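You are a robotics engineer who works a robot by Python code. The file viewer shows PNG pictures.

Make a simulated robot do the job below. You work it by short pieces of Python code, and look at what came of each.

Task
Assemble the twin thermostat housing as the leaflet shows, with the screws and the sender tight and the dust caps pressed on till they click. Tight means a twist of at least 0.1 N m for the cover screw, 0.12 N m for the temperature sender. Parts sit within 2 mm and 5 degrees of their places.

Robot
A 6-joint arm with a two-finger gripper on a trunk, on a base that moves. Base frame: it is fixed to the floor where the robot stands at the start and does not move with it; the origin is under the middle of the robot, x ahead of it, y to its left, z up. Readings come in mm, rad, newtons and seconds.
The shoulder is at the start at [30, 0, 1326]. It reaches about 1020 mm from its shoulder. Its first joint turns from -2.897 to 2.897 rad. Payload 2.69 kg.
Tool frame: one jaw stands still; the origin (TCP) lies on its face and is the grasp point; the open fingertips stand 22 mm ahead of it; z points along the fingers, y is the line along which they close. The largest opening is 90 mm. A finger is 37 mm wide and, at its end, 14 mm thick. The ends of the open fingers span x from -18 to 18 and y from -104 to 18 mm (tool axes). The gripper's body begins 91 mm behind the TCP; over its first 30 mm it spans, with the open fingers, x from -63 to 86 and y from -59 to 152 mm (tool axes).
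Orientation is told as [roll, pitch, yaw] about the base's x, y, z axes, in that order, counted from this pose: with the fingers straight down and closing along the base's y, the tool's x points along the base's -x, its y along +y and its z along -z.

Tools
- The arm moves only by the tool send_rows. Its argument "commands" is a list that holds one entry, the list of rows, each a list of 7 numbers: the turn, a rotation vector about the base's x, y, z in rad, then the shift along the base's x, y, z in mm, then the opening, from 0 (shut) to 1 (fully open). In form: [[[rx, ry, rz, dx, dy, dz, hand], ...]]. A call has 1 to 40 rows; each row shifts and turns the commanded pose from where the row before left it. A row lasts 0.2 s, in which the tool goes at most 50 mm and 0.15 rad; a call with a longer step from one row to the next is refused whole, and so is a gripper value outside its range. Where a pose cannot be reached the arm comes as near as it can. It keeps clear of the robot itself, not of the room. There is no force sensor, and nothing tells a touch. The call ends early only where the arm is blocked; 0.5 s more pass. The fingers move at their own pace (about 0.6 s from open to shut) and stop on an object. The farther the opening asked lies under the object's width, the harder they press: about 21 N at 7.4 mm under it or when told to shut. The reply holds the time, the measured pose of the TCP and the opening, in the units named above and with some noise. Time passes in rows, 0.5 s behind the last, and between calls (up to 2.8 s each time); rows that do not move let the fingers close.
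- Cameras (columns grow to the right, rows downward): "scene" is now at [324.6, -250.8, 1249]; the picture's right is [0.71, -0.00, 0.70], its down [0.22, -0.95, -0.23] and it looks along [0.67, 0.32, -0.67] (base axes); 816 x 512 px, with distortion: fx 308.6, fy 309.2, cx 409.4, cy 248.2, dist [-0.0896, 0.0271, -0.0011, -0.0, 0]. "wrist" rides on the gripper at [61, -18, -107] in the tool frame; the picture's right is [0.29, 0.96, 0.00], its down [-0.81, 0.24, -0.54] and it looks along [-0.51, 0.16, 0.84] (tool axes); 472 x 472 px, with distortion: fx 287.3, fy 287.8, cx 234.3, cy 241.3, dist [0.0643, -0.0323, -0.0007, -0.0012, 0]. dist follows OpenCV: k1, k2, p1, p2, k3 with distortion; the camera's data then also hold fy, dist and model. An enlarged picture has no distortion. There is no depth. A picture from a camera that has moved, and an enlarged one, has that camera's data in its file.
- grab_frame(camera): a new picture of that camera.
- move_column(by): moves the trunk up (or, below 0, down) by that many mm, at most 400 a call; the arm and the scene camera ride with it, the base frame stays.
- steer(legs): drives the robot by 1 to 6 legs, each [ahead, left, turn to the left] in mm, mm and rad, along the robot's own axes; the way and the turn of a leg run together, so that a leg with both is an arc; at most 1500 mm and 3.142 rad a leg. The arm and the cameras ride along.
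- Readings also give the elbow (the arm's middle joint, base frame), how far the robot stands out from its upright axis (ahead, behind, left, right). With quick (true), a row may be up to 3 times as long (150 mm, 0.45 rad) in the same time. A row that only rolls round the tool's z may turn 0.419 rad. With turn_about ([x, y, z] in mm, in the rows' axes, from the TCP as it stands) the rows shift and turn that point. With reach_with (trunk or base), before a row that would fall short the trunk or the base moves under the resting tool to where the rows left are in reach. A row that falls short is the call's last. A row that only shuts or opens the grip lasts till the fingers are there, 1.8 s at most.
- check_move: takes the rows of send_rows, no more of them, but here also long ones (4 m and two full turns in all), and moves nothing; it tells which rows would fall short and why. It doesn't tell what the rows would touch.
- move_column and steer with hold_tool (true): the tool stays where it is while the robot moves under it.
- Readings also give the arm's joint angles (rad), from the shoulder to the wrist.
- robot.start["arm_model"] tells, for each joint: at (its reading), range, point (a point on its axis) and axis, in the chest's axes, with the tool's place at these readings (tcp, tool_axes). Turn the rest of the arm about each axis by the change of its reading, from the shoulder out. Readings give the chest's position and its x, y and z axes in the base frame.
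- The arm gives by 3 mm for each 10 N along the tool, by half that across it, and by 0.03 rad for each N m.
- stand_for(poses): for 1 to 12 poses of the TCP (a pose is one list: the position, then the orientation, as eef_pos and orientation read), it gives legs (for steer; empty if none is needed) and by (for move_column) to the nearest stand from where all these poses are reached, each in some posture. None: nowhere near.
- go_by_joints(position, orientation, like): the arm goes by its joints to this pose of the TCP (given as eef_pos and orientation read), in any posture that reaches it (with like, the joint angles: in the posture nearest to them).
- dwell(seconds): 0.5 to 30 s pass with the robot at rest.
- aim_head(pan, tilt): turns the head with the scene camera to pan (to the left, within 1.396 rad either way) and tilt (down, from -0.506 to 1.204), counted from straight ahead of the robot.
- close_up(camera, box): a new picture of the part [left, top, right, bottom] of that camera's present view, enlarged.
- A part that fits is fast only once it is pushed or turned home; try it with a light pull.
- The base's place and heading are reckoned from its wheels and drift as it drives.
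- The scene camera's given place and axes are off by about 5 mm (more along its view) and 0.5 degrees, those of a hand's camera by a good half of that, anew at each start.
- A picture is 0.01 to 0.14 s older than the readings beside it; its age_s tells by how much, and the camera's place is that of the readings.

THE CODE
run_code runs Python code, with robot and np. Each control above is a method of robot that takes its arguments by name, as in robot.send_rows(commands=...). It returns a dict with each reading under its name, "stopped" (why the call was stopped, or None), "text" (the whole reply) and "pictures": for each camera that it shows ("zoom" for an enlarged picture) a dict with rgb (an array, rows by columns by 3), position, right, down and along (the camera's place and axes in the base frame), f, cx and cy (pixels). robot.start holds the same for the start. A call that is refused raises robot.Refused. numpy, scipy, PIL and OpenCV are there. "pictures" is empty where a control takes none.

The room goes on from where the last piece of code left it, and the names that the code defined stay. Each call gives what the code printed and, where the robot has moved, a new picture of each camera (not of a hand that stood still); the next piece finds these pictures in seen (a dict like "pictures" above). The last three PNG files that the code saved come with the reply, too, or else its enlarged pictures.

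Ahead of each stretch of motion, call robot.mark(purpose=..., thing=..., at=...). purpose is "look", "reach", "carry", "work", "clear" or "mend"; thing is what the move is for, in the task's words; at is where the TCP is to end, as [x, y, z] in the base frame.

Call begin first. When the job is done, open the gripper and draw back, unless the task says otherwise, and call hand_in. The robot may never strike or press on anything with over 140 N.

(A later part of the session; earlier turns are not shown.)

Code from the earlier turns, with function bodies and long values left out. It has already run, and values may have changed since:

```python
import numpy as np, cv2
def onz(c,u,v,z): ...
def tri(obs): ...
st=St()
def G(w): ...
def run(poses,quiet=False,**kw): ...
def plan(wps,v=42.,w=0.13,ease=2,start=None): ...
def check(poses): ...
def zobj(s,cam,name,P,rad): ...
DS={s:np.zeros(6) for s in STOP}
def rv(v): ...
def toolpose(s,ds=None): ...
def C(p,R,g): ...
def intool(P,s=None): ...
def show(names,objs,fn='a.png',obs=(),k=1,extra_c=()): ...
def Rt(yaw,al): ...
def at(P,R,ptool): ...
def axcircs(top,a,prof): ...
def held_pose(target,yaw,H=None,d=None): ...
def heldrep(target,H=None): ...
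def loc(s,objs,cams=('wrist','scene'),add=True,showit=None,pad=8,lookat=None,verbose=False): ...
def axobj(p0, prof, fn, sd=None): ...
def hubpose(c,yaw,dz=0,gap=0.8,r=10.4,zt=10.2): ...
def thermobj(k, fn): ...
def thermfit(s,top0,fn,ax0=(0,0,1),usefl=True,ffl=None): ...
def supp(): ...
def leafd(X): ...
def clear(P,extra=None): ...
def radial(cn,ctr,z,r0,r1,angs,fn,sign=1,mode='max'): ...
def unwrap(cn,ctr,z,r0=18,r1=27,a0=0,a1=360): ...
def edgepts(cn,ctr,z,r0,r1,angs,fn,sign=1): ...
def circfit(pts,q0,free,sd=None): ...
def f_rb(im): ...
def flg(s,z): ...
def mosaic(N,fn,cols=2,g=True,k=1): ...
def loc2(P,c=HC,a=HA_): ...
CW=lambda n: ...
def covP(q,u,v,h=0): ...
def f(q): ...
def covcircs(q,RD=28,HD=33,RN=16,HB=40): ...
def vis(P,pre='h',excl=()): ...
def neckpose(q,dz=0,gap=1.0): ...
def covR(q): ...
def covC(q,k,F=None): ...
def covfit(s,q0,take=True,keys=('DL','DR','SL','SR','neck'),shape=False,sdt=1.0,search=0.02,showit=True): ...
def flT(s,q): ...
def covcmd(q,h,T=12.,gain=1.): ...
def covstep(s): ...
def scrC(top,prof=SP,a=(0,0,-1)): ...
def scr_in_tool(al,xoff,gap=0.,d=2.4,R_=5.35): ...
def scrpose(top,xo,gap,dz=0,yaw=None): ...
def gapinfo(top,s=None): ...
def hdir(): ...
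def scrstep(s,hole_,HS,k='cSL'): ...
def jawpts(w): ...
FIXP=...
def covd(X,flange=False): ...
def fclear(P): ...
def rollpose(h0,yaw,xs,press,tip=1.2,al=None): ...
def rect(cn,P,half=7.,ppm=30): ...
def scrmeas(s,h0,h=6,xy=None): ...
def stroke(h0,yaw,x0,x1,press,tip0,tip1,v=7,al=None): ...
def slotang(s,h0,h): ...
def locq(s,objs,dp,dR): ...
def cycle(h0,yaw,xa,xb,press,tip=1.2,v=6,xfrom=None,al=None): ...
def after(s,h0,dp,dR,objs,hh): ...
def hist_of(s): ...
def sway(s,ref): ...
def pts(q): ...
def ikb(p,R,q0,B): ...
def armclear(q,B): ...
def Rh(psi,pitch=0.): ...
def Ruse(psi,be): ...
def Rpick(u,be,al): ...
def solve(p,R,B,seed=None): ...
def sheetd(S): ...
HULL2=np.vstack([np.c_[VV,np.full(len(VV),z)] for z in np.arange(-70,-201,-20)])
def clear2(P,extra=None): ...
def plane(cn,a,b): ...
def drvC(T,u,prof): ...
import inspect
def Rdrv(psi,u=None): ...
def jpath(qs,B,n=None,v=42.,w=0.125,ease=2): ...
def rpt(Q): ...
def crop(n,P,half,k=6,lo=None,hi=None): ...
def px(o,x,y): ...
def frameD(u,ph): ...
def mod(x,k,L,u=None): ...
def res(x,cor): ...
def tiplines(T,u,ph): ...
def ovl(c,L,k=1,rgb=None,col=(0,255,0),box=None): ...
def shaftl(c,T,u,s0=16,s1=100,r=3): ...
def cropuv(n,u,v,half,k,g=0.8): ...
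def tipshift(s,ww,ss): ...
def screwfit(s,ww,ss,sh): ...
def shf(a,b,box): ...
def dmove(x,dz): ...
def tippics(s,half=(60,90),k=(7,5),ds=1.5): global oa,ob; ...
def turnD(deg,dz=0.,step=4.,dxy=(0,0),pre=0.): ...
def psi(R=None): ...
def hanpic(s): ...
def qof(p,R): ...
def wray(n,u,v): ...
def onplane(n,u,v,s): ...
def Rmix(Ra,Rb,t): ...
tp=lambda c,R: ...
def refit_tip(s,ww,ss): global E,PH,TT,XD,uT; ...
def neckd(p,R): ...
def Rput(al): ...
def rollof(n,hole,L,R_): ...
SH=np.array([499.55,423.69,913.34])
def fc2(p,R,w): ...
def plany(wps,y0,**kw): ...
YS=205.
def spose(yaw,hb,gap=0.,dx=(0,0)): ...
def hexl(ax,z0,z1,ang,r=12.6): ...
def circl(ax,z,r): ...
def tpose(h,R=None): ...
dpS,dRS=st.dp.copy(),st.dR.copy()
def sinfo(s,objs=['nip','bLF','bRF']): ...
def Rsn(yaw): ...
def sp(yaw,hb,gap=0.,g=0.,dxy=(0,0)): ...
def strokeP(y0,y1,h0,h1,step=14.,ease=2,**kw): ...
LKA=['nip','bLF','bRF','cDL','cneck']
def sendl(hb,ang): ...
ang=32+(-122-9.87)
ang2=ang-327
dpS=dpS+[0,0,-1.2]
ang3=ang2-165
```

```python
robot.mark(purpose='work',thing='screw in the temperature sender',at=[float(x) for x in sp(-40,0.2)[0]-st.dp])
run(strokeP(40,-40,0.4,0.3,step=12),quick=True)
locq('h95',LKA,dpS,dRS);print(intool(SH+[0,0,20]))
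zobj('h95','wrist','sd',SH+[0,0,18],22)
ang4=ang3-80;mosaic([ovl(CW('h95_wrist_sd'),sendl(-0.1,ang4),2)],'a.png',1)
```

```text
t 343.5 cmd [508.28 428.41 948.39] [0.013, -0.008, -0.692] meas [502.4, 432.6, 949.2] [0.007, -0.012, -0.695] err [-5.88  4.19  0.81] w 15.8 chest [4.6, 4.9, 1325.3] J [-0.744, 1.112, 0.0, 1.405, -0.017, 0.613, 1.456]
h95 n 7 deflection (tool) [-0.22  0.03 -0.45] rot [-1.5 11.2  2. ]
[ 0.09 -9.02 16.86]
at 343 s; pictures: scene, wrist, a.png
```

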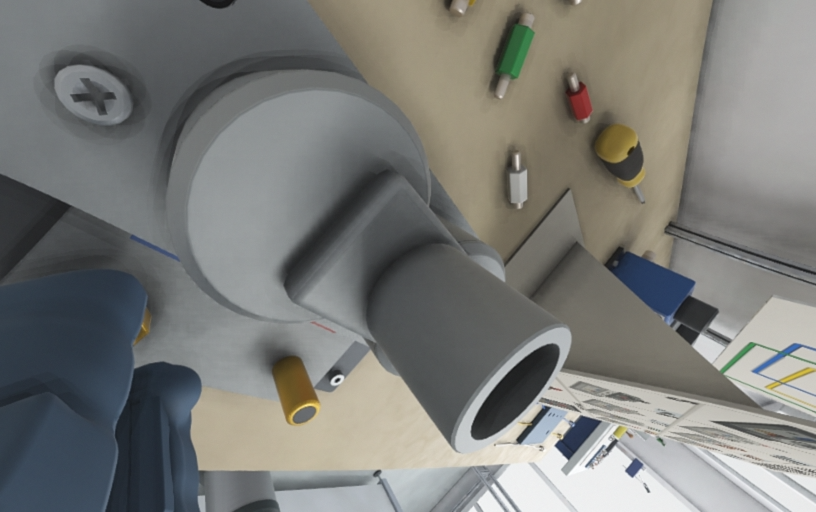

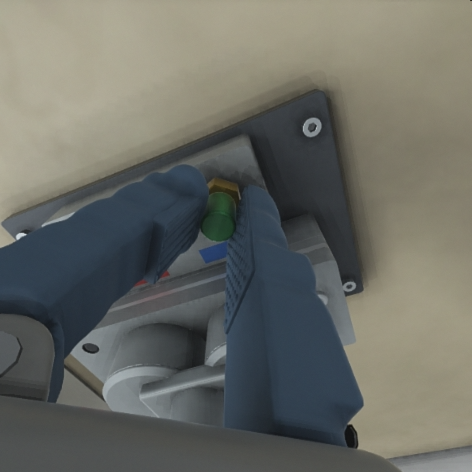

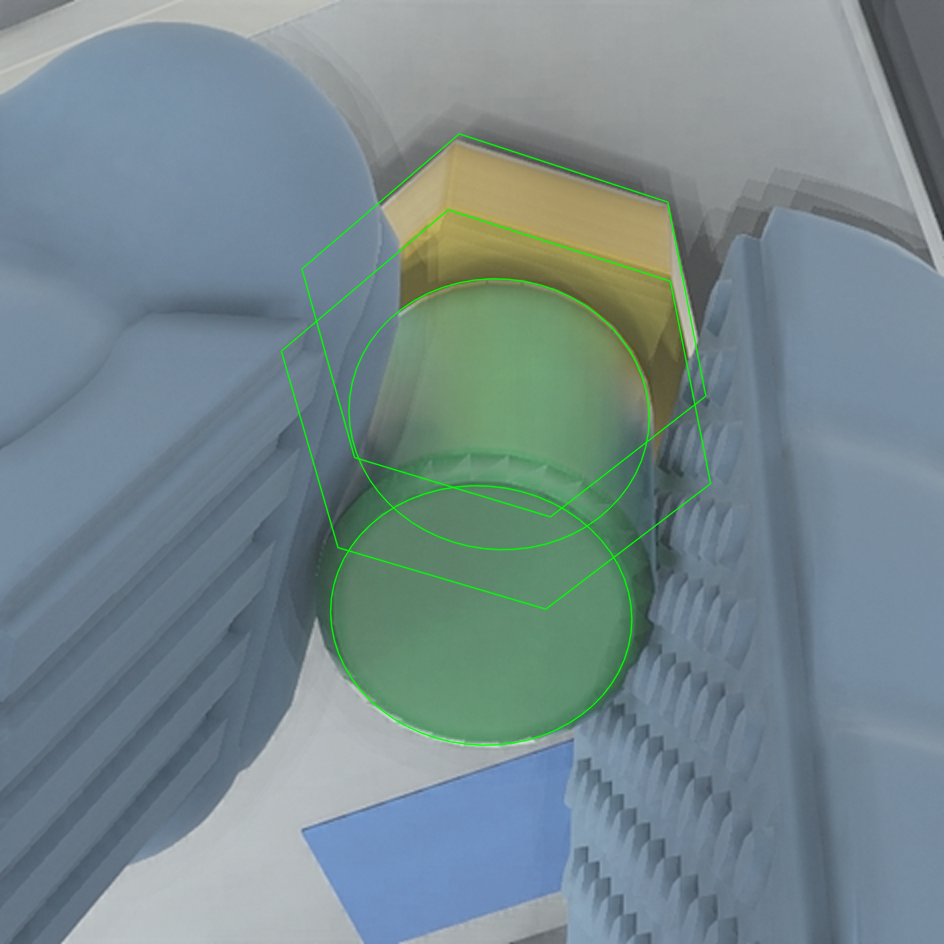

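```python
robot.mark(purpose='work',thing='screw in the temperature sender',at=[float(x) for x in sp(-122,0.)[0]-st.dp])
run(strokeP(-40,-122,0.3,0.0,step=12),quick=True)
locq('h96',['nip','bLF','bRF','bLB','cDL'],dpS,dRS);print(intool(SH+[0,0,20]))
zobj('h96','wrist','sd',SH+[0,0,18],22)
ang5=ang4-82;mosaic([ovl(CW('h96_wrist_sd'),sendl(-0.4,ang5),2)],'a.png',1)
```

```text
t 345.7 cmd [509.98 416.81 948.09] [0.017, 0.004, -2.124] meas [505.6, 421.9, 947.7] [0.012, -0.008, -2.128] err [-4.38  5.09 -0.39] w 15.8 chest [5.2, 5.3, 1325.3] J [-0.73, 1.107, 0.0, 1.419, -0.019, 0.616, 2.876]
h96 n 5 deflection (tool) [ 0.    0.32 -0.41] rot [ 0.9  6.7 -2.9]
[ 0.19 -8.78 16.58]
at 346 s; pictures: scene, wrist, a.png
```

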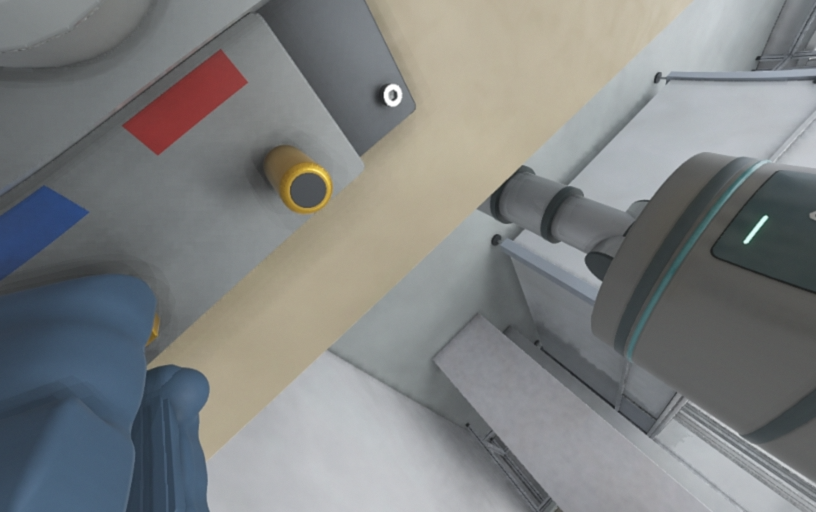

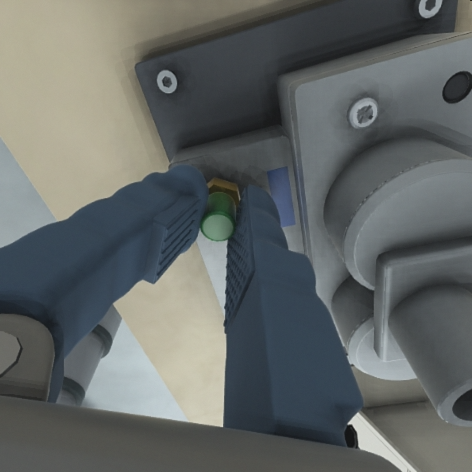

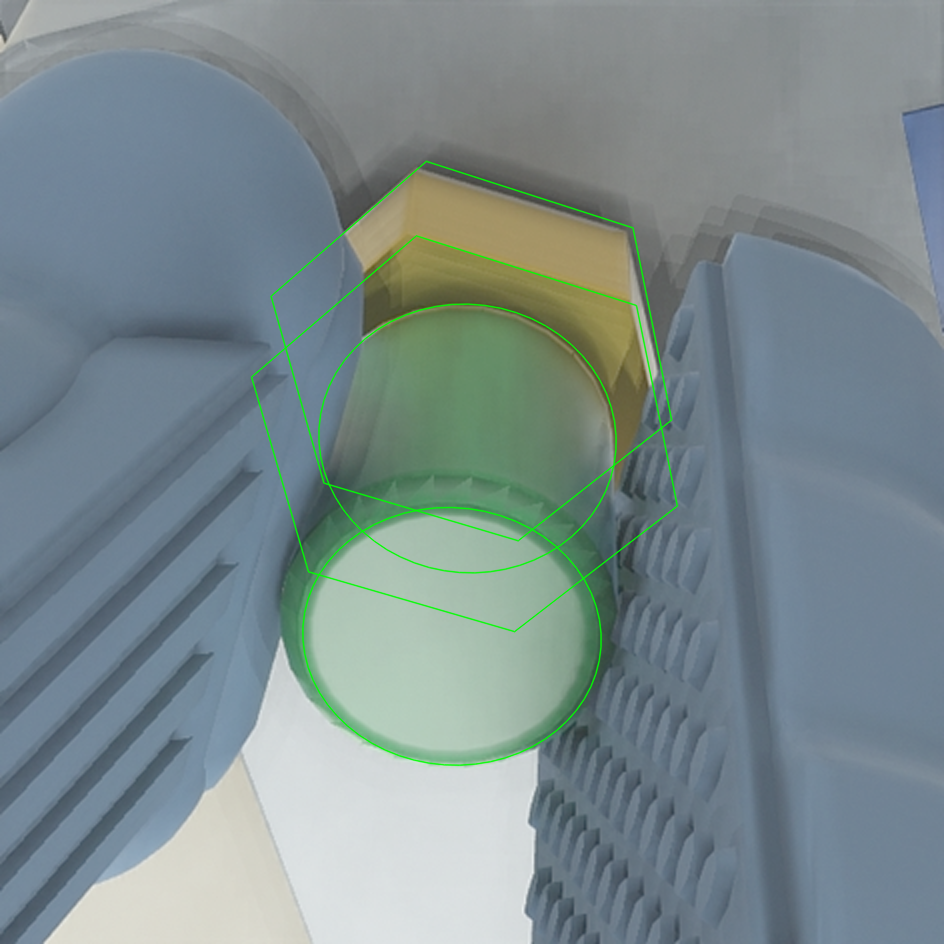

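```python
robot.mark(purpose='work',thing='screw in the temperature sender',at=[float(x) for x in sp(30,0)[0]-st.dp])
run([sp(-122,0.2,g=G(24)),sp(-122,1.2,gap=2.8,g=G(24))],quiet=True)
run(strokeP(-122,150,1.2,1.0,step=20,gap=2.8,g=G(24)),quick=True,quiet=True)
run([sp(150,0.4,gap=0.0,g=G(24)),sp(150,0.4,gap=0.0,g=0.)],quiet=True)
run(strokeP(150,30,0.3,-0.1,step=12),quick=True)
locq('h97',LKA,dpS,dRS);print(intool(SH+[0,0,20]))
zobj('h97','wrist','sd',SH+[0,0,18],22)
ang6=ang5-120;mosaic([ovl(CW('h97_wrist_sd'),sendl(-0.9,ang6),2)],'a.png',1)
```

```text
t 354.0 cmd [498.07 429.42 947.99] [0.002, -0.008, 0.529] meas [494.5, 432.3, 950.7] [-0.002, -0.01, 0.53] err [-3.57  2.88  2.71] w 15.5 chest [8.5, 3.3, 1325.0] J [-0.752, 1.098, 0.0, 1.436, -0.007, 0.593, 0.229]
h97 n 5 deflection (tool) [ 0.41 -0.    0.72] rot [-8.9 13.2  6.6]
[ 0.8  -8.92 17.69]
at 354 s; pictures: scene, wrist, a.png
```

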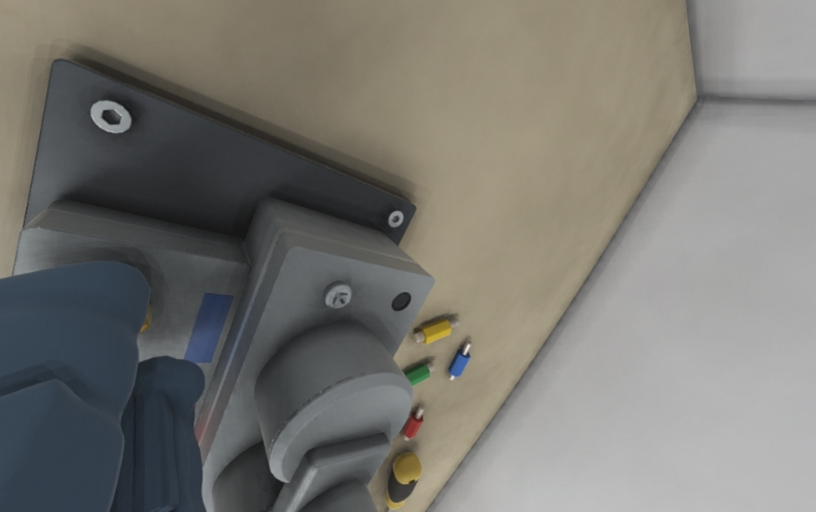

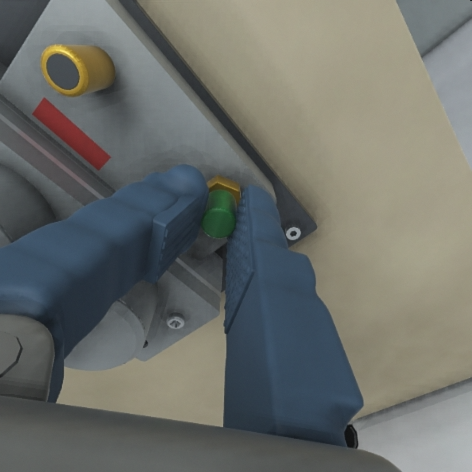

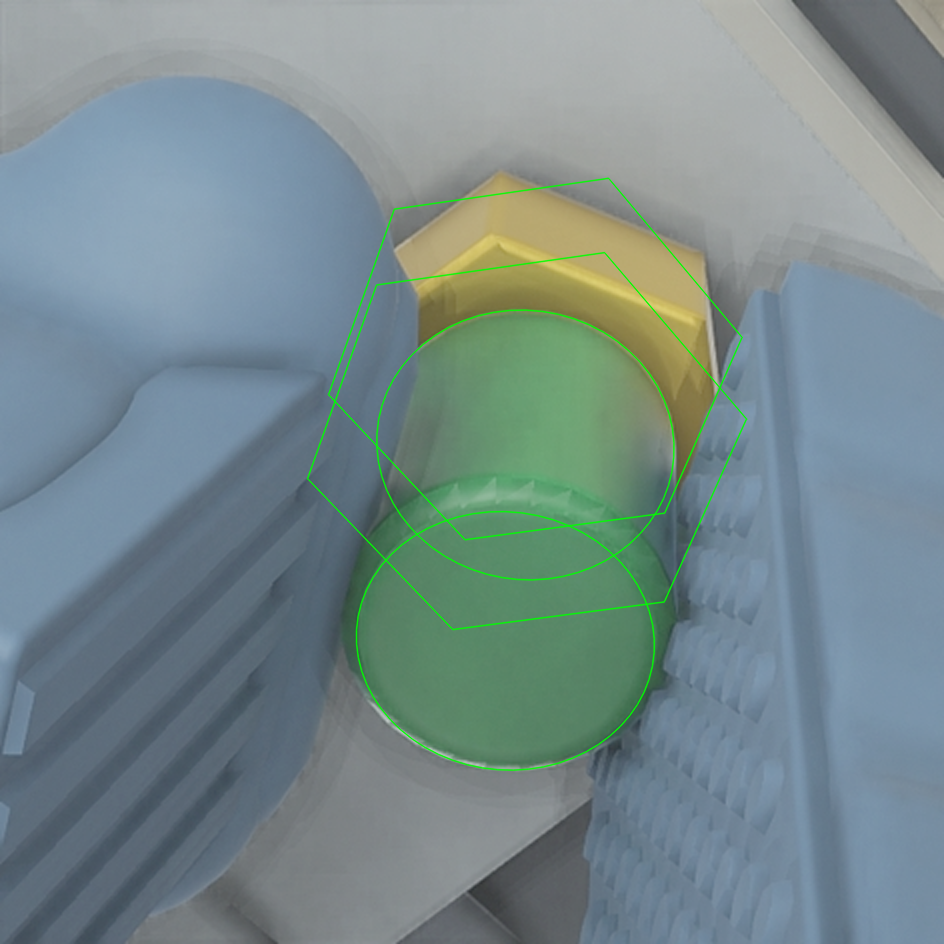

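```python
def hexang(n,pts_,z):
    c=CW(n);V=np.array([onz(c,(u+.5)/2-.5,(v+.5)/2-.5,z) for u,v in pts_]);a=np.degrees(np.arctan2(*(V[:,:2]-SH[:2]).T[::-1]));e=np.degrees(np.arctan2(*(V[1]-V[0])[1::-1]))
    print('vertex headings',a%60,'edge',e%60,'r',np.linalg.norm(V[:,:2]-SH[:2],axis=1));return np.mean(a%60)
A0=hexang('h97_wrist_sd',[(502,172),(704,253)],SH[2]);print(ang6%60)
AL=np.radians(5)
def hp(yaw,gap,dz=0.,g=0.):
    R=Rt(np.radians(yaw),AL);n=np.array([-np.sin(np.radians(yaw)),np.cos(np.radians(yaw)),0])
    return C(*at(SH+n*(11+gap)+[0,0,10.4+dz],R,[0,-0.5,14.6]),g)
for y in (70,50,40,30,10,-10,-20):
    p,R,_=hp(y,2.5);p2,R2,_=hp(y,0);print(y,fc2(p-st.dp,st.dR.T@R,31),fc2(p2-st.dp,st.dR.T@R2,21),round((p2-st.dp+FIXP@(st.dR.T@R2).T)[:,2].min()-SH[2],1),round((p-st.dp+jawpts(31)@(st.dR.T@R).T)[:,2].min()-SH[2],1))
```

```text
vertex headings [54.21 54.06] edge 54.73692402827038 r [12.48 12.64]
26.129999999999995
70 (48.9, -2.8, 18.1, 164) (46.5, -0.4, 15.6, 163) 1.1 2.8
50 (41.2, -1.1, 17.2, 182) (39.3, 0.4, 14.7, 179) 1.1 2.8
40 (37.4, 1.9, 13.8, 184) (35.8, 5.3, 11.4, 182) 1.1 2.8
30 (33.9, 5.7, 13.7, 185) (32.6, 8.5, 11.8, 183) 1.1 2.8
10 (27.5, 16.6, 15.5, 185) (27.0, 17.6, 13.6, 183) 1.1 2.8
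-10 (20.0, 27.1, 7.6, 182) (20.4, 26.1, 5.4, 180) 1.1 2.8
-20 (15.5, 30.8, -0.2, 184) (16.3, 28.8, -1.0, 182) 1.1 2.8
at 354 s; pictures: none, as the robot has not moved
```

```python
YH=A0-60+0.2
robot.mark(purpose='reach',thing='hexagon of the temperature sender',at=[float(x) for x in hp(YH,0)[0]-st.dp])
w0=sp(30,0.6,gap=2.0,g=G(27))
run([sp(30,0.3,g=G(25)),w0]+plan([hp(YH+10,2.4,dz=11.5,g=G(30)),hp(YH,2.4,dz=6,g=G(30)),hp(YH,2.0,dz=0.5,g=G(30))],v=7,w=0.135,start=w0,ease=1))
locq('h98',LKA,dpS,dRS);n_=np.array([-np.sin(np.radians(YH)),np.cos(np.radians(YH)),0]);print(intool(SH+n_*11+[0,0,10.4]),intool(SH+n_*11))
zobj('h98','wrist','sd',SH+[0,0,18],22)
mosaic([ovl(CW('h98_wrist_sd'),sendl(-0.9,A0),2)],'a.png',1)
```

```text
t 356.8 cmd [503.66 433.79 936.51] [0.087, -0.01, -0.093] meas [500.5, 436.4, 937.8] [0.082, -0.017, -0.093] err [-3.16  2.61  1.29] w 30.1 chest [9.0, 3.5, 1325.1] J [-0.733, 1.11, 0.0, 1.457, 0.089, 0.499, 0.75]
h98 n 2 deflection (tool) [1.26 0.21 0.28] rot [-4.8 16.   8. ]
[ 1.52 -2.25 15.21] [ 1.69 -3.11 25.58]
at 357 s; pictures: scene, wrist, a.png
```

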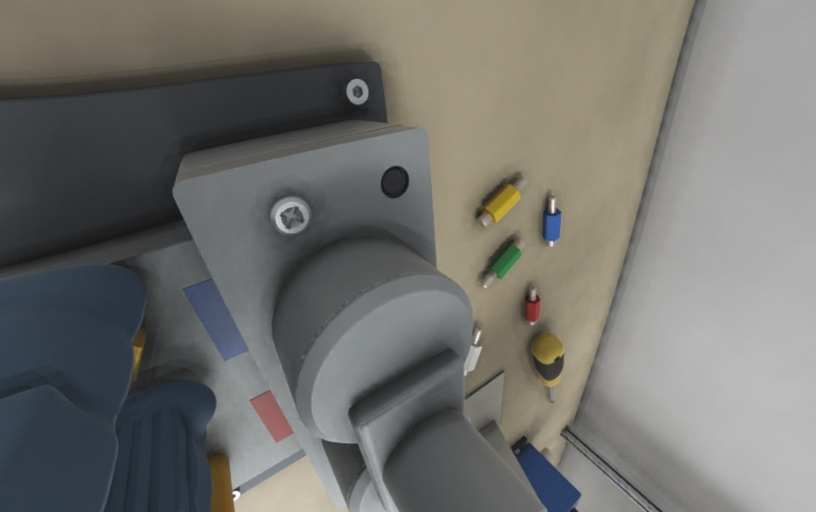

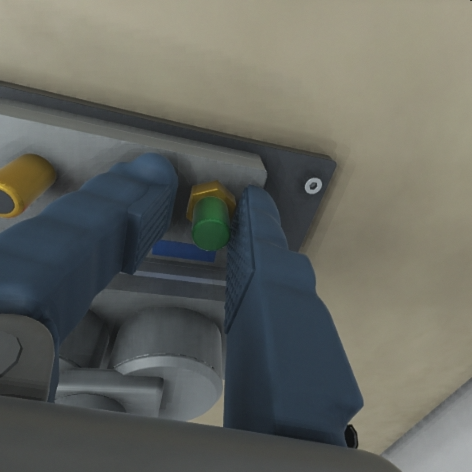

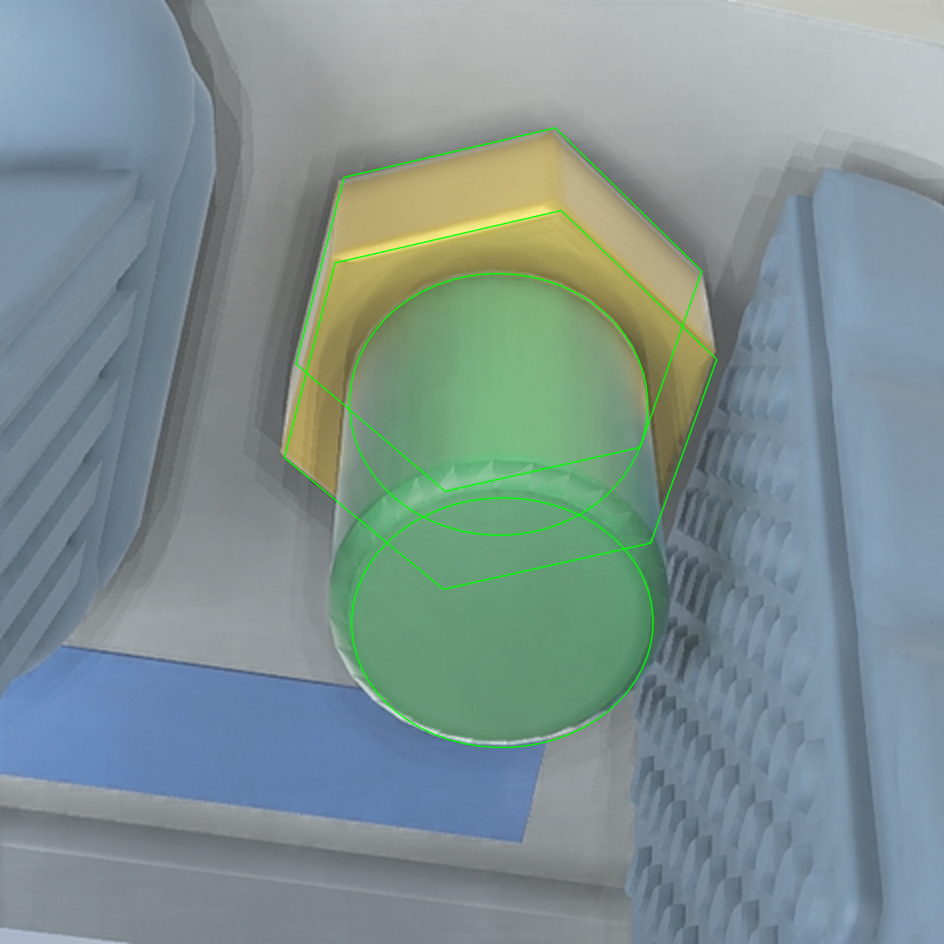

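```python
dpS=dpS+[-0.6,0,0];st.dp=dpS.copy()
robot.mark(purpose='work',thing='tighten the temperature sender',at=[float(x) for x in hp(YH-14,0)[0]-st.dp])
run([hp(YH,0.2,dz=0.1,g=G(30)),hp(YH,0.2,dz=0.1,g=0.)]);
run([hp(YH-a,0.2,dz=0.1) for a in (2,5,8,11,14)])
locq('h99',LKA,dpS,dRS);print(intool(SH+[0,0,10.4]))
zobj('h99','wrist','sd',SH+[0,0,18],22)
mosaic([ovl(CW('h99_wrist_sd'),sendl(-0.9,A0),2)],'a.png',1)
```

```text
t 357.5 cmd [502.88 432.   936.11] [0.087, -0.01, -0.093] meas [499.6, 435.1, 936.7] [0.083, -0.016, -0.093] err [-3.28  3.1   0.59] w 19.9 chest [7.5, 3.2, 1326.4] J [-0.731, 1.108, 0.0, 1.466, 0.094, 0.492, 0.744]
t 358.9 cmd [505.36 431.45 936.11] [0.089, -0.01, -0.338] meas [502.0, 434.5, 936.8] [0.084, -0.011, -0.329] err [-3.36  3.05  0.69] w 19.9 chest [7.2, 2.9, 1326.5] J [-0.735, 1.108, 0.0, 1.464, 0.063, 0.485, 1.012]
h99 n 7 deflection (tool) [ 0.78  0.43 -0.25] rot [-3.2 11.3 12.4]
[  1.08 -11.19  13.51]
at 359 s; pictures: scene, wrist, a.png
```

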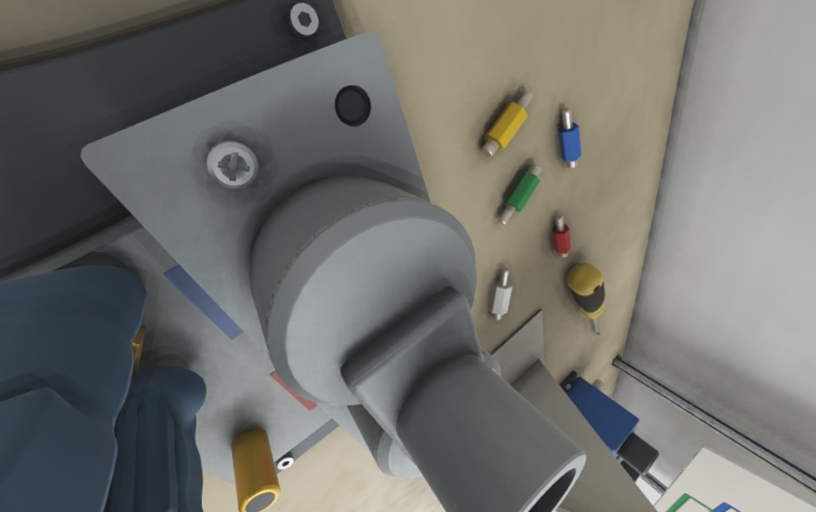

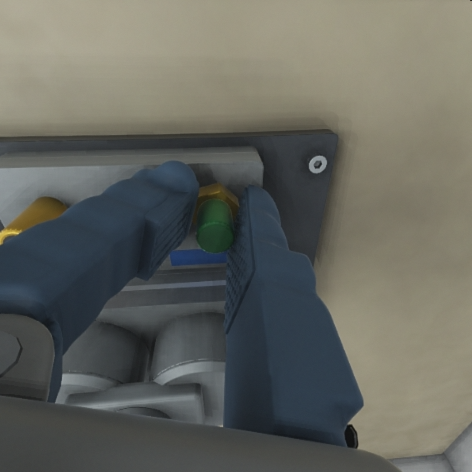

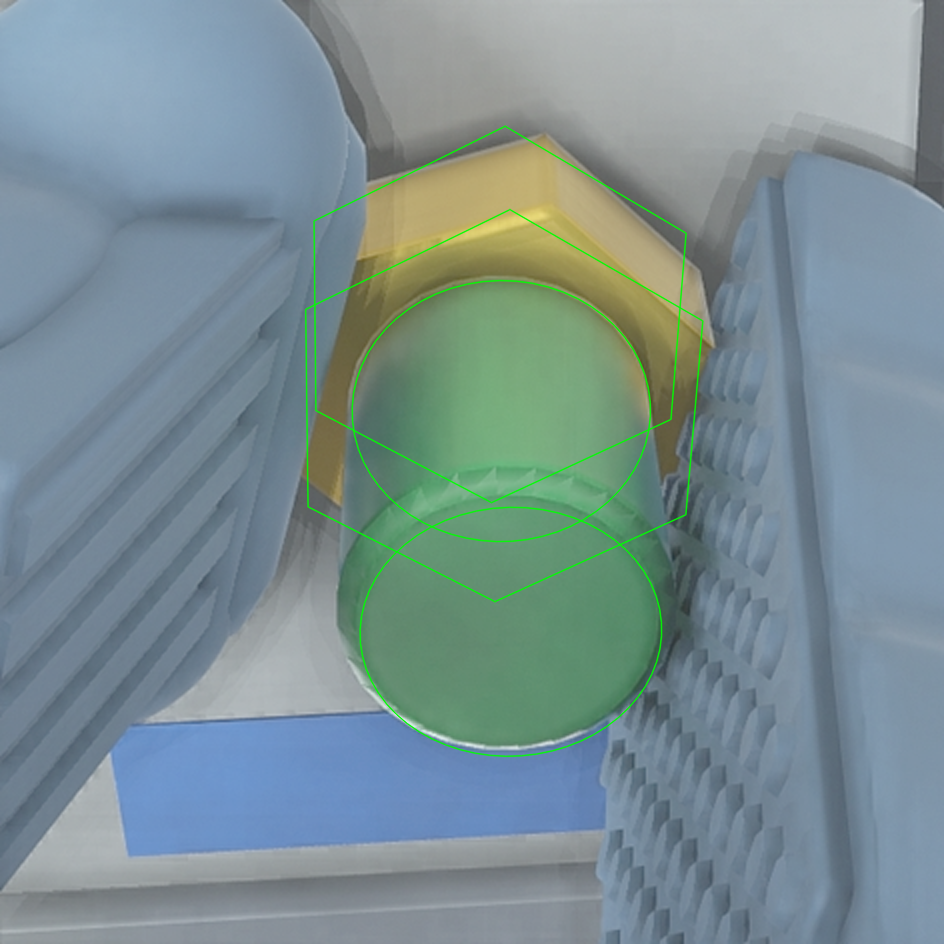

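```python
print(hexang('h99_wrist_sd',[(546,134),(700,268)],SH[2]))
robot.mark(purpose='work',thing='tighten the temperature sender',at=[float(x) for x in hp(YH-26,0)[0]-st.dp])
run([hp(YH-a,0.2,dz=0.1) for a in (16,19,22,24.5,26)])
locq('h100',LKA,dpS,dRS);print(intool(SH+[0,0,10.4]))
zobj('h100','wrist','sd',SH+[0,0,18],22)
mosaic([ovl(CW('h100_wrist_sd'),sendl(-0.9,A0-12),2)],'a.png',1)
```

```text
vertex headings [43.61 44.84] edge 43.68182296717705 r [12.79 12.65]
44.22542263679947
t 360.2 cmd [507.33 430.5  936.11] [0.091, -0.009, -0.547] meas [505.6, 432.0, 941.3] [0.081, -0.014, -0.54] err [-1.73  1.5   5.19] w 18.2 chest [7.3, 2.2, 1326.6] J [-0.74, 1.105, 0.0, 1.461, 0.014, 0.49, 1.269]
h100 n 8 deflection (tool) [ 2.03 -0.53  2.98] rot [-5.8 16.1 13.3]
[  2.4  -12.11  16.77]
at 360 s; pictures: scene, wrist, a.png
```

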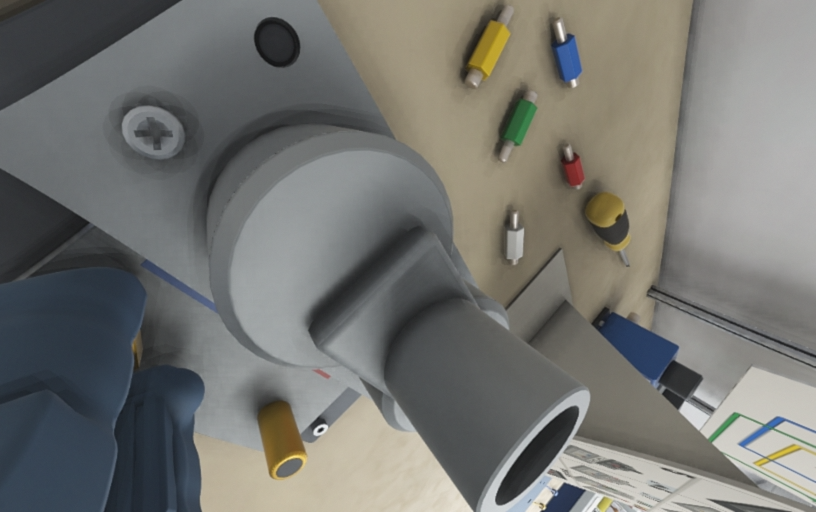

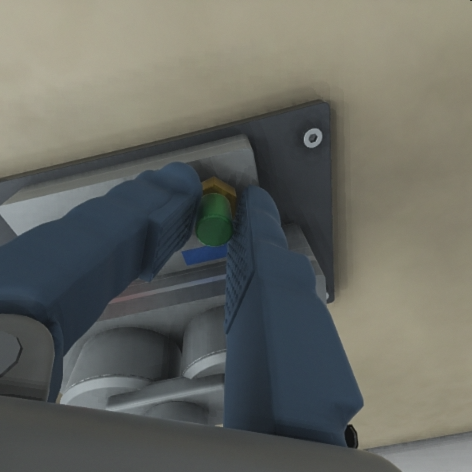

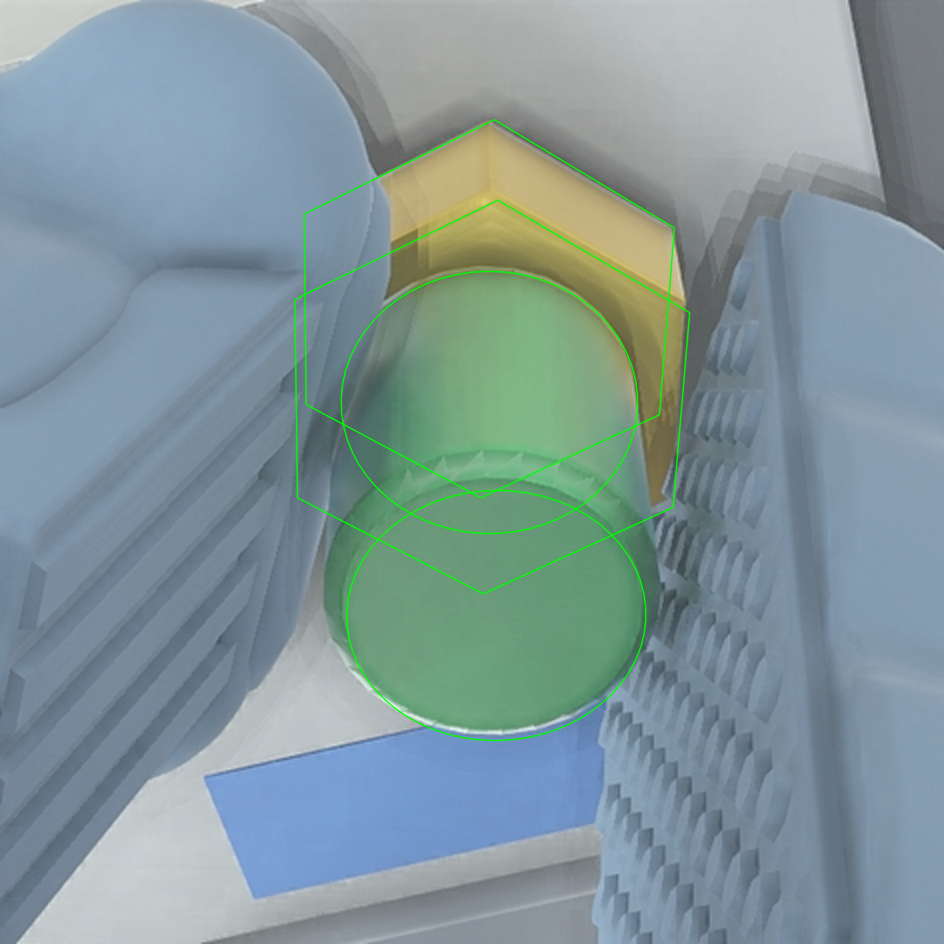

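```python
Y1=YH-26
robot.mark(purpose='clear',thing='temperature sender',at=[float(x) for x in hp(Y1,3,dz=40)[0]-st.dp])
P0=[hp(Y1,1.0,dz=2.5,g=G(31)),hp(Y1,3.0,dz=4,g=G(31)),hp(Y1,3.2,dz=14,g=G(31))]
run(P0,quiet=True)
zsave=None
YC=np.array([651.97,-436.14,907.6]);TRAYZ=891.95
Ry=Rt(np.radians(10),np.radians(3.5));GY=np.array([0,-13.5,24-15.65+0.9])   # cap top centre in the tool
py,_=at(YC,Ry,GY);print(py,(py+FIXP@Ry.T)[:,2].min(),(py+jawpts(31)@Ry.T)[:,2].min())
dpT=np.array([3.5,-4.2,-2.5]);dRT=rv(np.array([-0.002,0.005,0.008]))
P=plan([(st.p+[-4,-3,34],Rmix(st.R,dRT@Ry,.1),G(31)),(np.array([478,330,1030.]),Rmix(st.R,dRT@Ry,.35),G(31)),(np.array([466,0,1040.]),Rmix(st.R,dRT@Ry,.8),G(31)),(np.array([490,-280,1030.]),dRT@Ry,G(31)),(np.array([600,-405,1000.]),dRT@Ry,G(31)),(py+dpT+[0,0,36],dRT@Ry,G(31))],v=46)
print(len(P),clear2(P),[fc2(p-st.dp,R,31)[:3] for p,R,g in P[:6]],check(P))
```

```text
[ 649.73 -423.43  917.66] 893.701667006998 896.5616561301954
25 [179, 178, 157, 135, 114, 95, 87, 85, 86, 88, 90, 90, 90, 87, 84, 80, 74, 67, 54, 29, 0, -31, -62, -71, -73] [(13.0, 35.9, 18.3), (28.8, 48.2, 49.7), (43.7, 58.5, 74.6), (57.0, 77.6, 89.4), (68.5, 95.3, 96.5), (89.0, 117.7, 101.8)] every row is in reach
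at 361 s; pictures: scene, wrist
```

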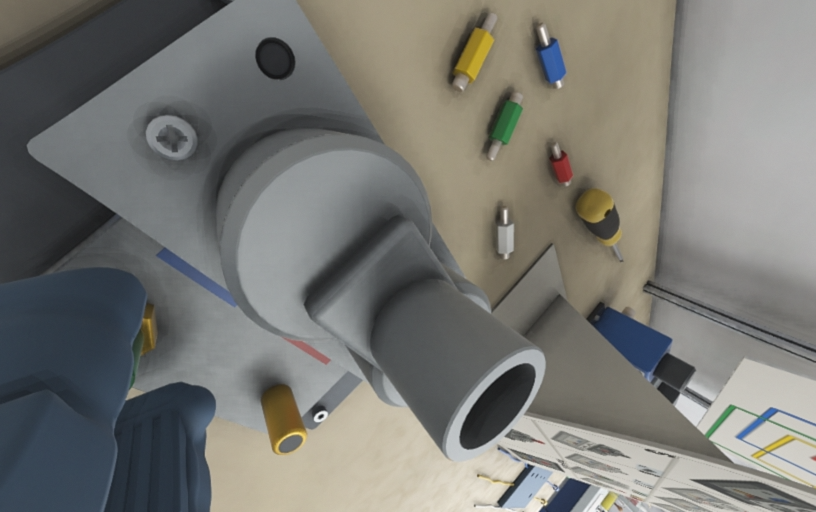

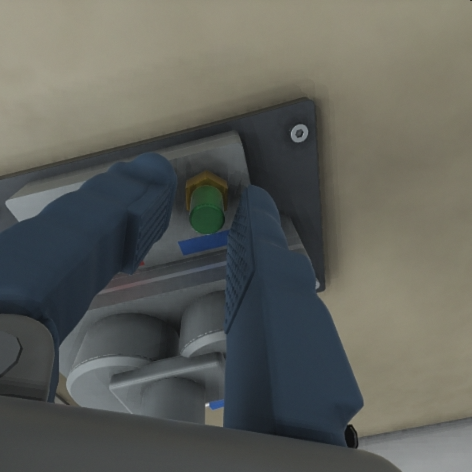

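```python
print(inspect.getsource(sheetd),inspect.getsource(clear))
locq('h101',LKA,dpS,dRS);zobj('h101','wrist','sd',SH+[0,0,18],22)
mosaic([ovl(CW('h101_wrist_sd'),sendl(-0.9,A0-12),2)],'a.png',1)
def sheet3(X):
    u=np.clip(((X[:,0]-528)*0.54+(X[:,2]-884))/(1+.54**2),0,268);Y=np.clip(X[:,1],-230,202)
    return np.linalg.norm(X-np.c_[528+.54*u,Y,884+u],axis=1)
def clear3(P):
    Hh=np.vstack([HULL2,FIXP,jawpts(50)]);return [int(sheet3(p+Hh@R.T).min()) for p,R,g in P]
print(clear3(P))
```

```text
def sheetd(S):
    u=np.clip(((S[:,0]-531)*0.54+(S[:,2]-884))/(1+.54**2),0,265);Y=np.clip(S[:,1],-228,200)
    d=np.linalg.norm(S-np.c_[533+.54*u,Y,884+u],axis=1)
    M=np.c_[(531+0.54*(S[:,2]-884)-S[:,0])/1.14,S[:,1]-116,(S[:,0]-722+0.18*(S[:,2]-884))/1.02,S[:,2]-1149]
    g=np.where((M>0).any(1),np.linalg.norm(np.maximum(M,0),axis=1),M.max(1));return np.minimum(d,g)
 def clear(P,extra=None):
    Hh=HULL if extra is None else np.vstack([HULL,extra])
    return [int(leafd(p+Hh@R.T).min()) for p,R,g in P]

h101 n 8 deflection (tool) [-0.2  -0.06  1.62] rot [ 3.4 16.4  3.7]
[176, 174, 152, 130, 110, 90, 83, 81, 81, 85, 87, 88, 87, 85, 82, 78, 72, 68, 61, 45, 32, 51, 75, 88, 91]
at 361 s; pictures: a.png
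```

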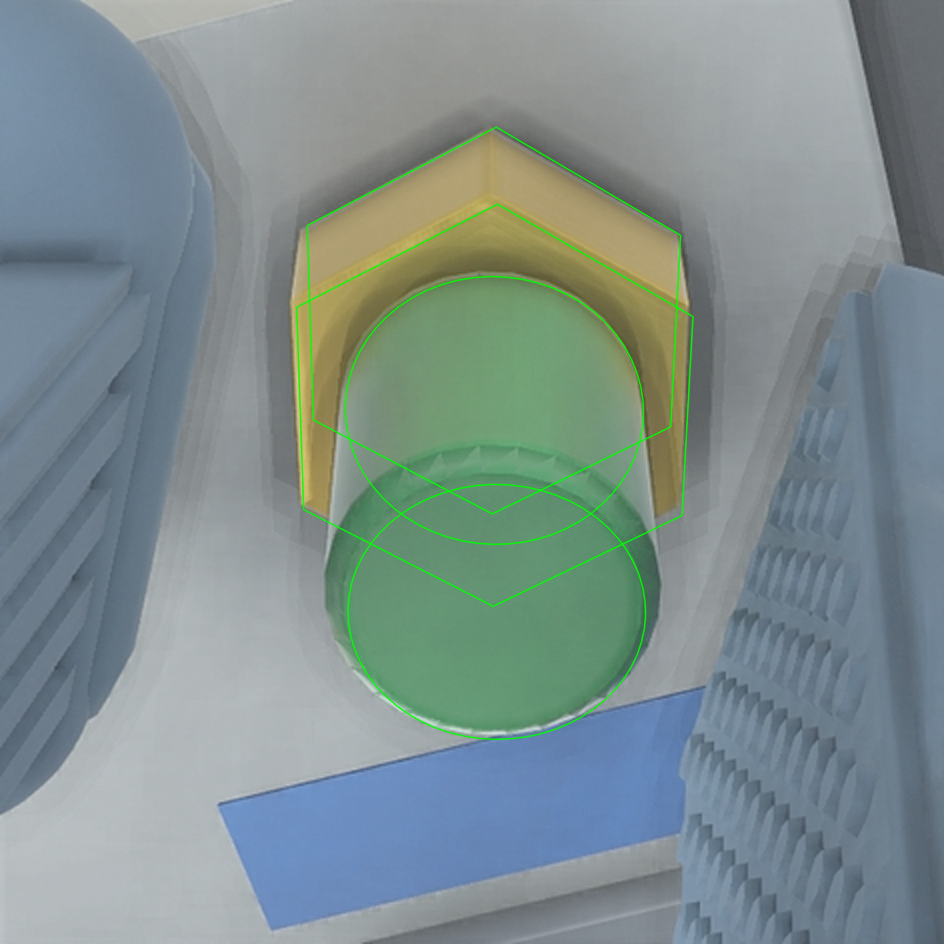

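```python
P=plan([(st.p+[-4,-3,34],Rmix(st.R,dRT@Ry,.1),G(31)),(np.array([478,330,1030.]),Rmix(st.R,dRT@Ry,.35),G(31)),(np.array([466,0,1040.]),Rmix(st.R,dRT@Ry,.8),G(31)),(np.array([484,-290,1025.]),dRT@Ry,G(31)),(np.array([575,-422,995.]),dRT@Ry,G(31)),(py+dpT+[0,0,36],dRT@Ry,G(31))],v=46)
print(len(P),clear3(P),clear(P));assert min(clear3(P))>45
robot.mark(purpose='reach',thing='yellow dust cap',at=[float(x) for x in py])
run(P)
DS['h101']=np.array([0,0.7,0,0,0,-1.6])
TK4=['red','yel','hole1','hole2','hole3']
o=loc('t34',TK4,showit=['wrist_yel','scene_yel']);print(intool(YC))
```

```text
25 [176, 174, 151, 129, 108, 88, 82, 80, 82, 85, 88, 88, 87, 85, 82, 78, 73, 72, 67, 61, 60, 73, 83, 89, 91] [177, 178, 154, 129, 105, 87, 82, 80, 82, 85, 88, 88, 87, 85, 82, 78, 73, 72, 67, 62, 63, 77, 81, 82, 83]
t 367.4 cmd [ 653.23 -427.63  951.16] [0.06, 0.005, 0.183] meas [651.1, -423.2, 951.5] [0.057, 0.002, 0.183] err [-2.13  4.43  0.34] w 30.5 chest [8.2, -3.0, 1326.3] J [0.616, 1.436, 0.0, 0.639, 0.044, 1.103, -0.817]
good pts 151 in 3 poor [('wrist_red', 'red', 83, 2.5)] DS [-1.6  -0.98  0.4  -0.02  0.04 -0.05]
true [ 650.82 -424.37  953.87] [0.0568, 0.0014, 0.1833] cmd-true [ 2.4  -3.25 -2.71] [ 2.46  4.35 -0.8 ]
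[  0.95 -14.38  45.52]
at 367 s; pictures: scene, wrist, a.png
```

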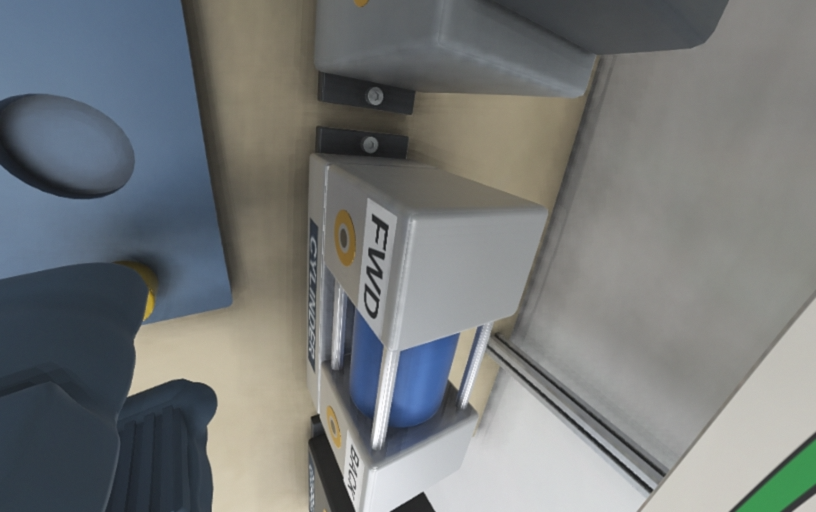

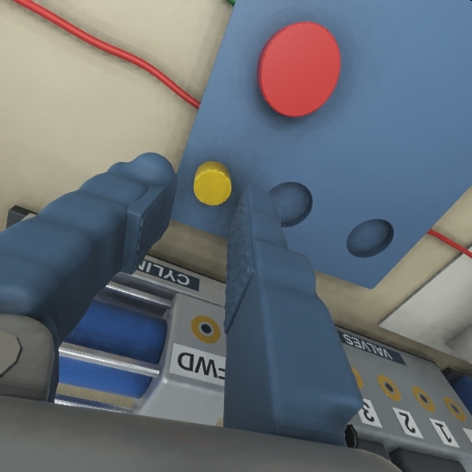

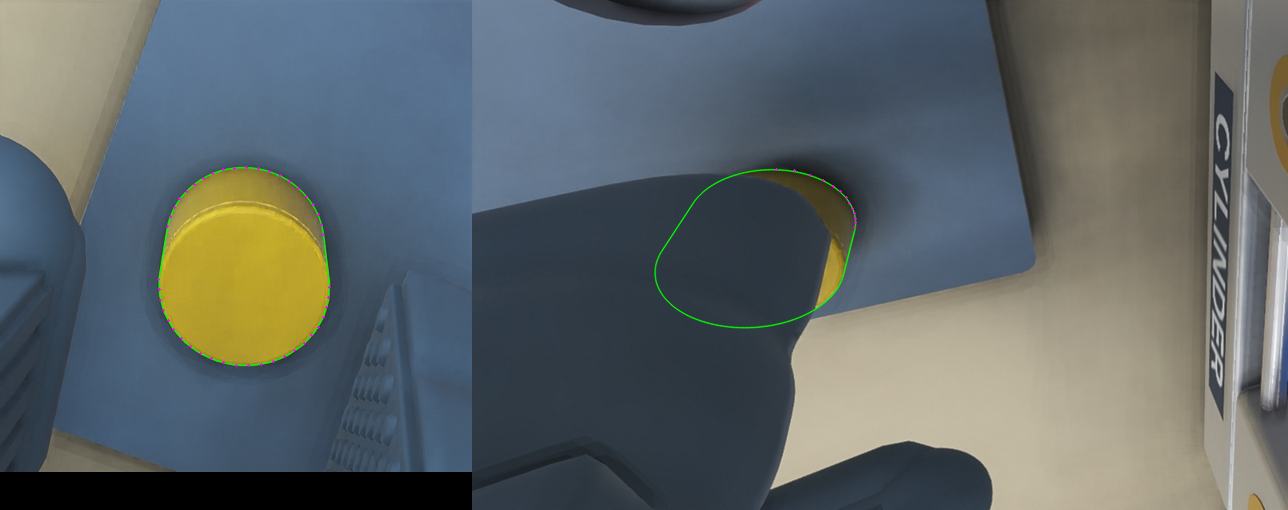

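```python
for a,b in (((415,216),(613,203)),((547,208),(655,202))):
    print(tri([(CW('t34_scene'),*a),(CW('t30_scene'),*b)]))
print(tri([(CW('t34_scene'),440,48),(CW('t30_scene'),652,142)]),CW('t34_scene')['position'])
```

```text
(array([ 739.9 , -387.13,  966.71]), [0.11, 0.11])
(array([ 790.1 , -384.26,  976.48]), [0.88, 0.88])
(array([ 733.86, -344.51,  976.05]), [0.7, 0.7]) [ 689.5  -360.07 1038.44]
at 367 s; pictures: none, as the robot has not moved
```

```python
robot.mark(purpose='reach',thing='yellow dust cap',at=[float(x) for x in py])
run(plan([C(py+[0,0.5,17],Ry,G(31)),C(py+[0,0,0.2],Ry,G(31))],v=14))
o=loc('t35',TK4,showit=['wrist_yel','scene_yel']);p,R=toolpose('t35');print(intool(YC),(p+FIXP@R.T)[:,2].min()-TRAYZ)
```

```text
t 368.7 cmd [ 652.13 -426.68  915.15] [0.064, 0.004, 0.174] meas [646.1, -422.2, 917.1] [0.061, -0.003, 0.173] err [-6.03  4.48  1.95] w 30.5 chest [8.2, -3.1, 1326.3] J [0.621, 1.504, 0.0, 0.597, 0.052, 1.079, -0.819]
good pts 134 in 3 poor [('wrist_red', 'red', 87, 2.5)] DS [-0.32 -0.88  0.07 -0.    0.02 -0.05]
true [ 646.58 -424.48  918.05] [0.0608, -0.0038, 0.1743] cmd-true [ 5.55 -2.2  -2.9 ] [ 2.1   8.17 -0.56]
[ -3.24 -13.03   9.69] 2.073916317459066
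at 369 s; pictures: scene, wrist, a.png
```

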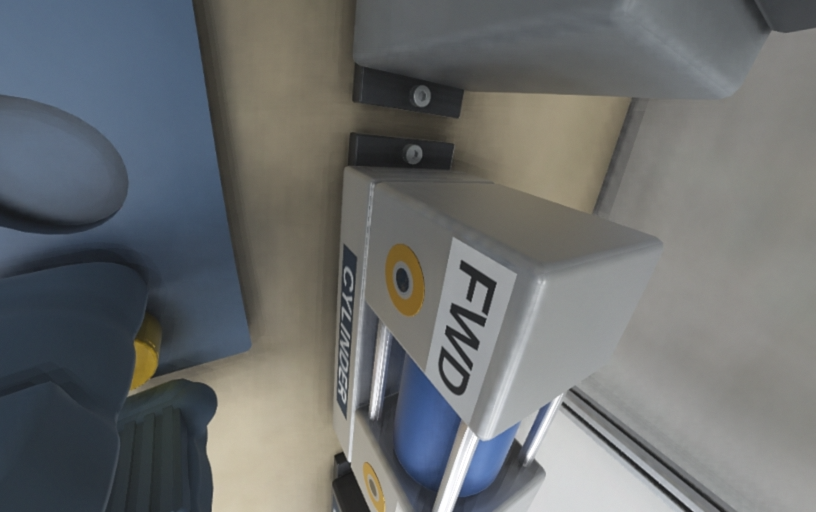

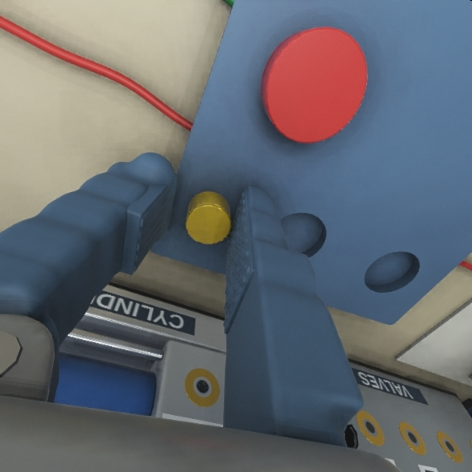

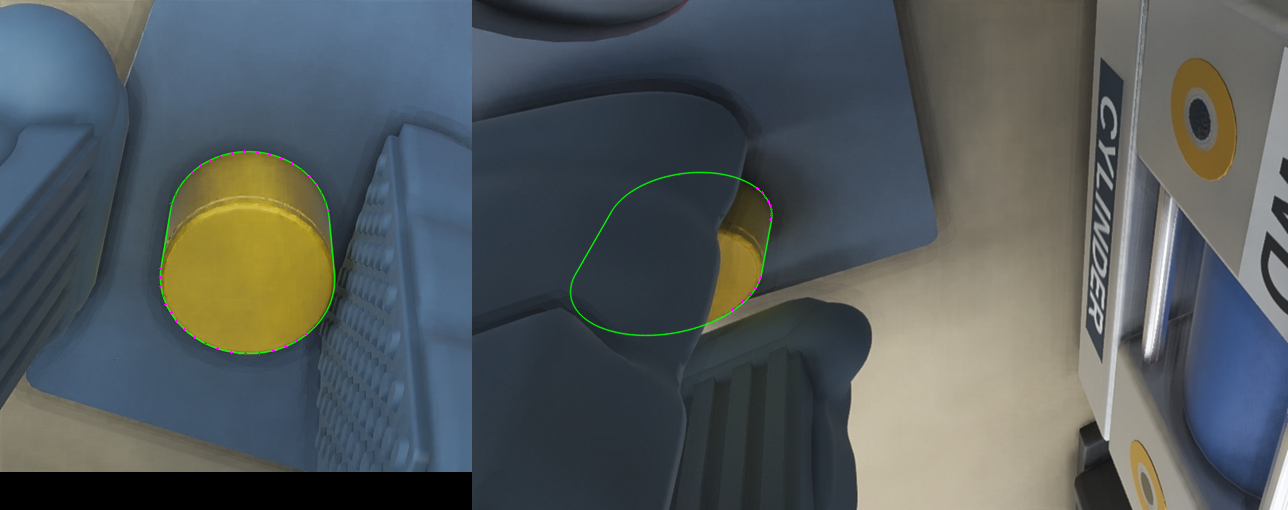

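```python
p1=st.p+st.R@np.array([-2.0,-1.2,0])+[0,0,-1.0]
robot.mark(purpose='reach',thing='yellow dust cap',at=[float(x) for x in p1-st.dp])
run([(p1,st.R,G(31)),(p1,st.R,G(24)),(p1,st.R,0.)])
o=loc('t36',['red','hole1','hole2','hole3'],lookat=['red','yel','hole1','hole2','hole3'],add=False);p,R=toolpose('t36');print(intool(YC),(p+FIXP@R.T)[:,2].min()-TRAYZ)
show(['t36_wrist_yel','t36_scene_yel'],['yel'])
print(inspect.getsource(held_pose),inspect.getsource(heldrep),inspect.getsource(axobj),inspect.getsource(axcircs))
```

```text
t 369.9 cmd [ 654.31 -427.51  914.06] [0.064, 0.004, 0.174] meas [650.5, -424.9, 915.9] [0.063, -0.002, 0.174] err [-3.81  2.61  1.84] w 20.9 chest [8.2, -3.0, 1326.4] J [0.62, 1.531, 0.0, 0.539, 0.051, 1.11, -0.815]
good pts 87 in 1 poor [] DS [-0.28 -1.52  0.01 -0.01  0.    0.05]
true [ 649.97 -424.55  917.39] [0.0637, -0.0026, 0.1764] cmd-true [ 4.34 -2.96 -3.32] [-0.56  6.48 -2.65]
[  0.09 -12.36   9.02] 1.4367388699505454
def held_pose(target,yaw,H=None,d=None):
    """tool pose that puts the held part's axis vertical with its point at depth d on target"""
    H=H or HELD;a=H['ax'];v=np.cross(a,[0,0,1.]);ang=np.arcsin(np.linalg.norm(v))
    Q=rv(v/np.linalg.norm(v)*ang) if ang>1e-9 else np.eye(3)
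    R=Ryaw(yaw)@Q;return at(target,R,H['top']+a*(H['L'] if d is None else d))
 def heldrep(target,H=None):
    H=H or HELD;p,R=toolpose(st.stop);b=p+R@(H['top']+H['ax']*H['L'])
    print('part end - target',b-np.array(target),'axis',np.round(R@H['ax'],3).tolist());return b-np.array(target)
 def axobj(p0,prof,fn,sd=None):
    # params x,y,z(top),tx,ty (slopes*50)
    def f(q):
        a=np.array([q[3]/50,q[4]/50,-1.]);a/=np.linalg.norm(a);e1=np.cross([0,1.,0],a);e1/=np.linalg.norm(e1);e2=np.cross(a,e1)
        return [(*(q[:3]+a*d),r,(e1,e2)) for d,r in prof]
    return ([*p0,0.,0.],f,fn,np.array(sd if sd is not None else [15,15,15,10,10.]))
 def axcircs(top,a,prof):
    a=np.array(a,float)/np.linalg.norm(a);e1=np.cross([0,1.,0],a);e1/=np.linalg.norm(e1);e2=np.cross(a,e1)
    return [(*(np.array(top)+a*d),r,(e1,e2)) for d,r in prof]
at 370 s; pictures: scene, wrist, a.png
```

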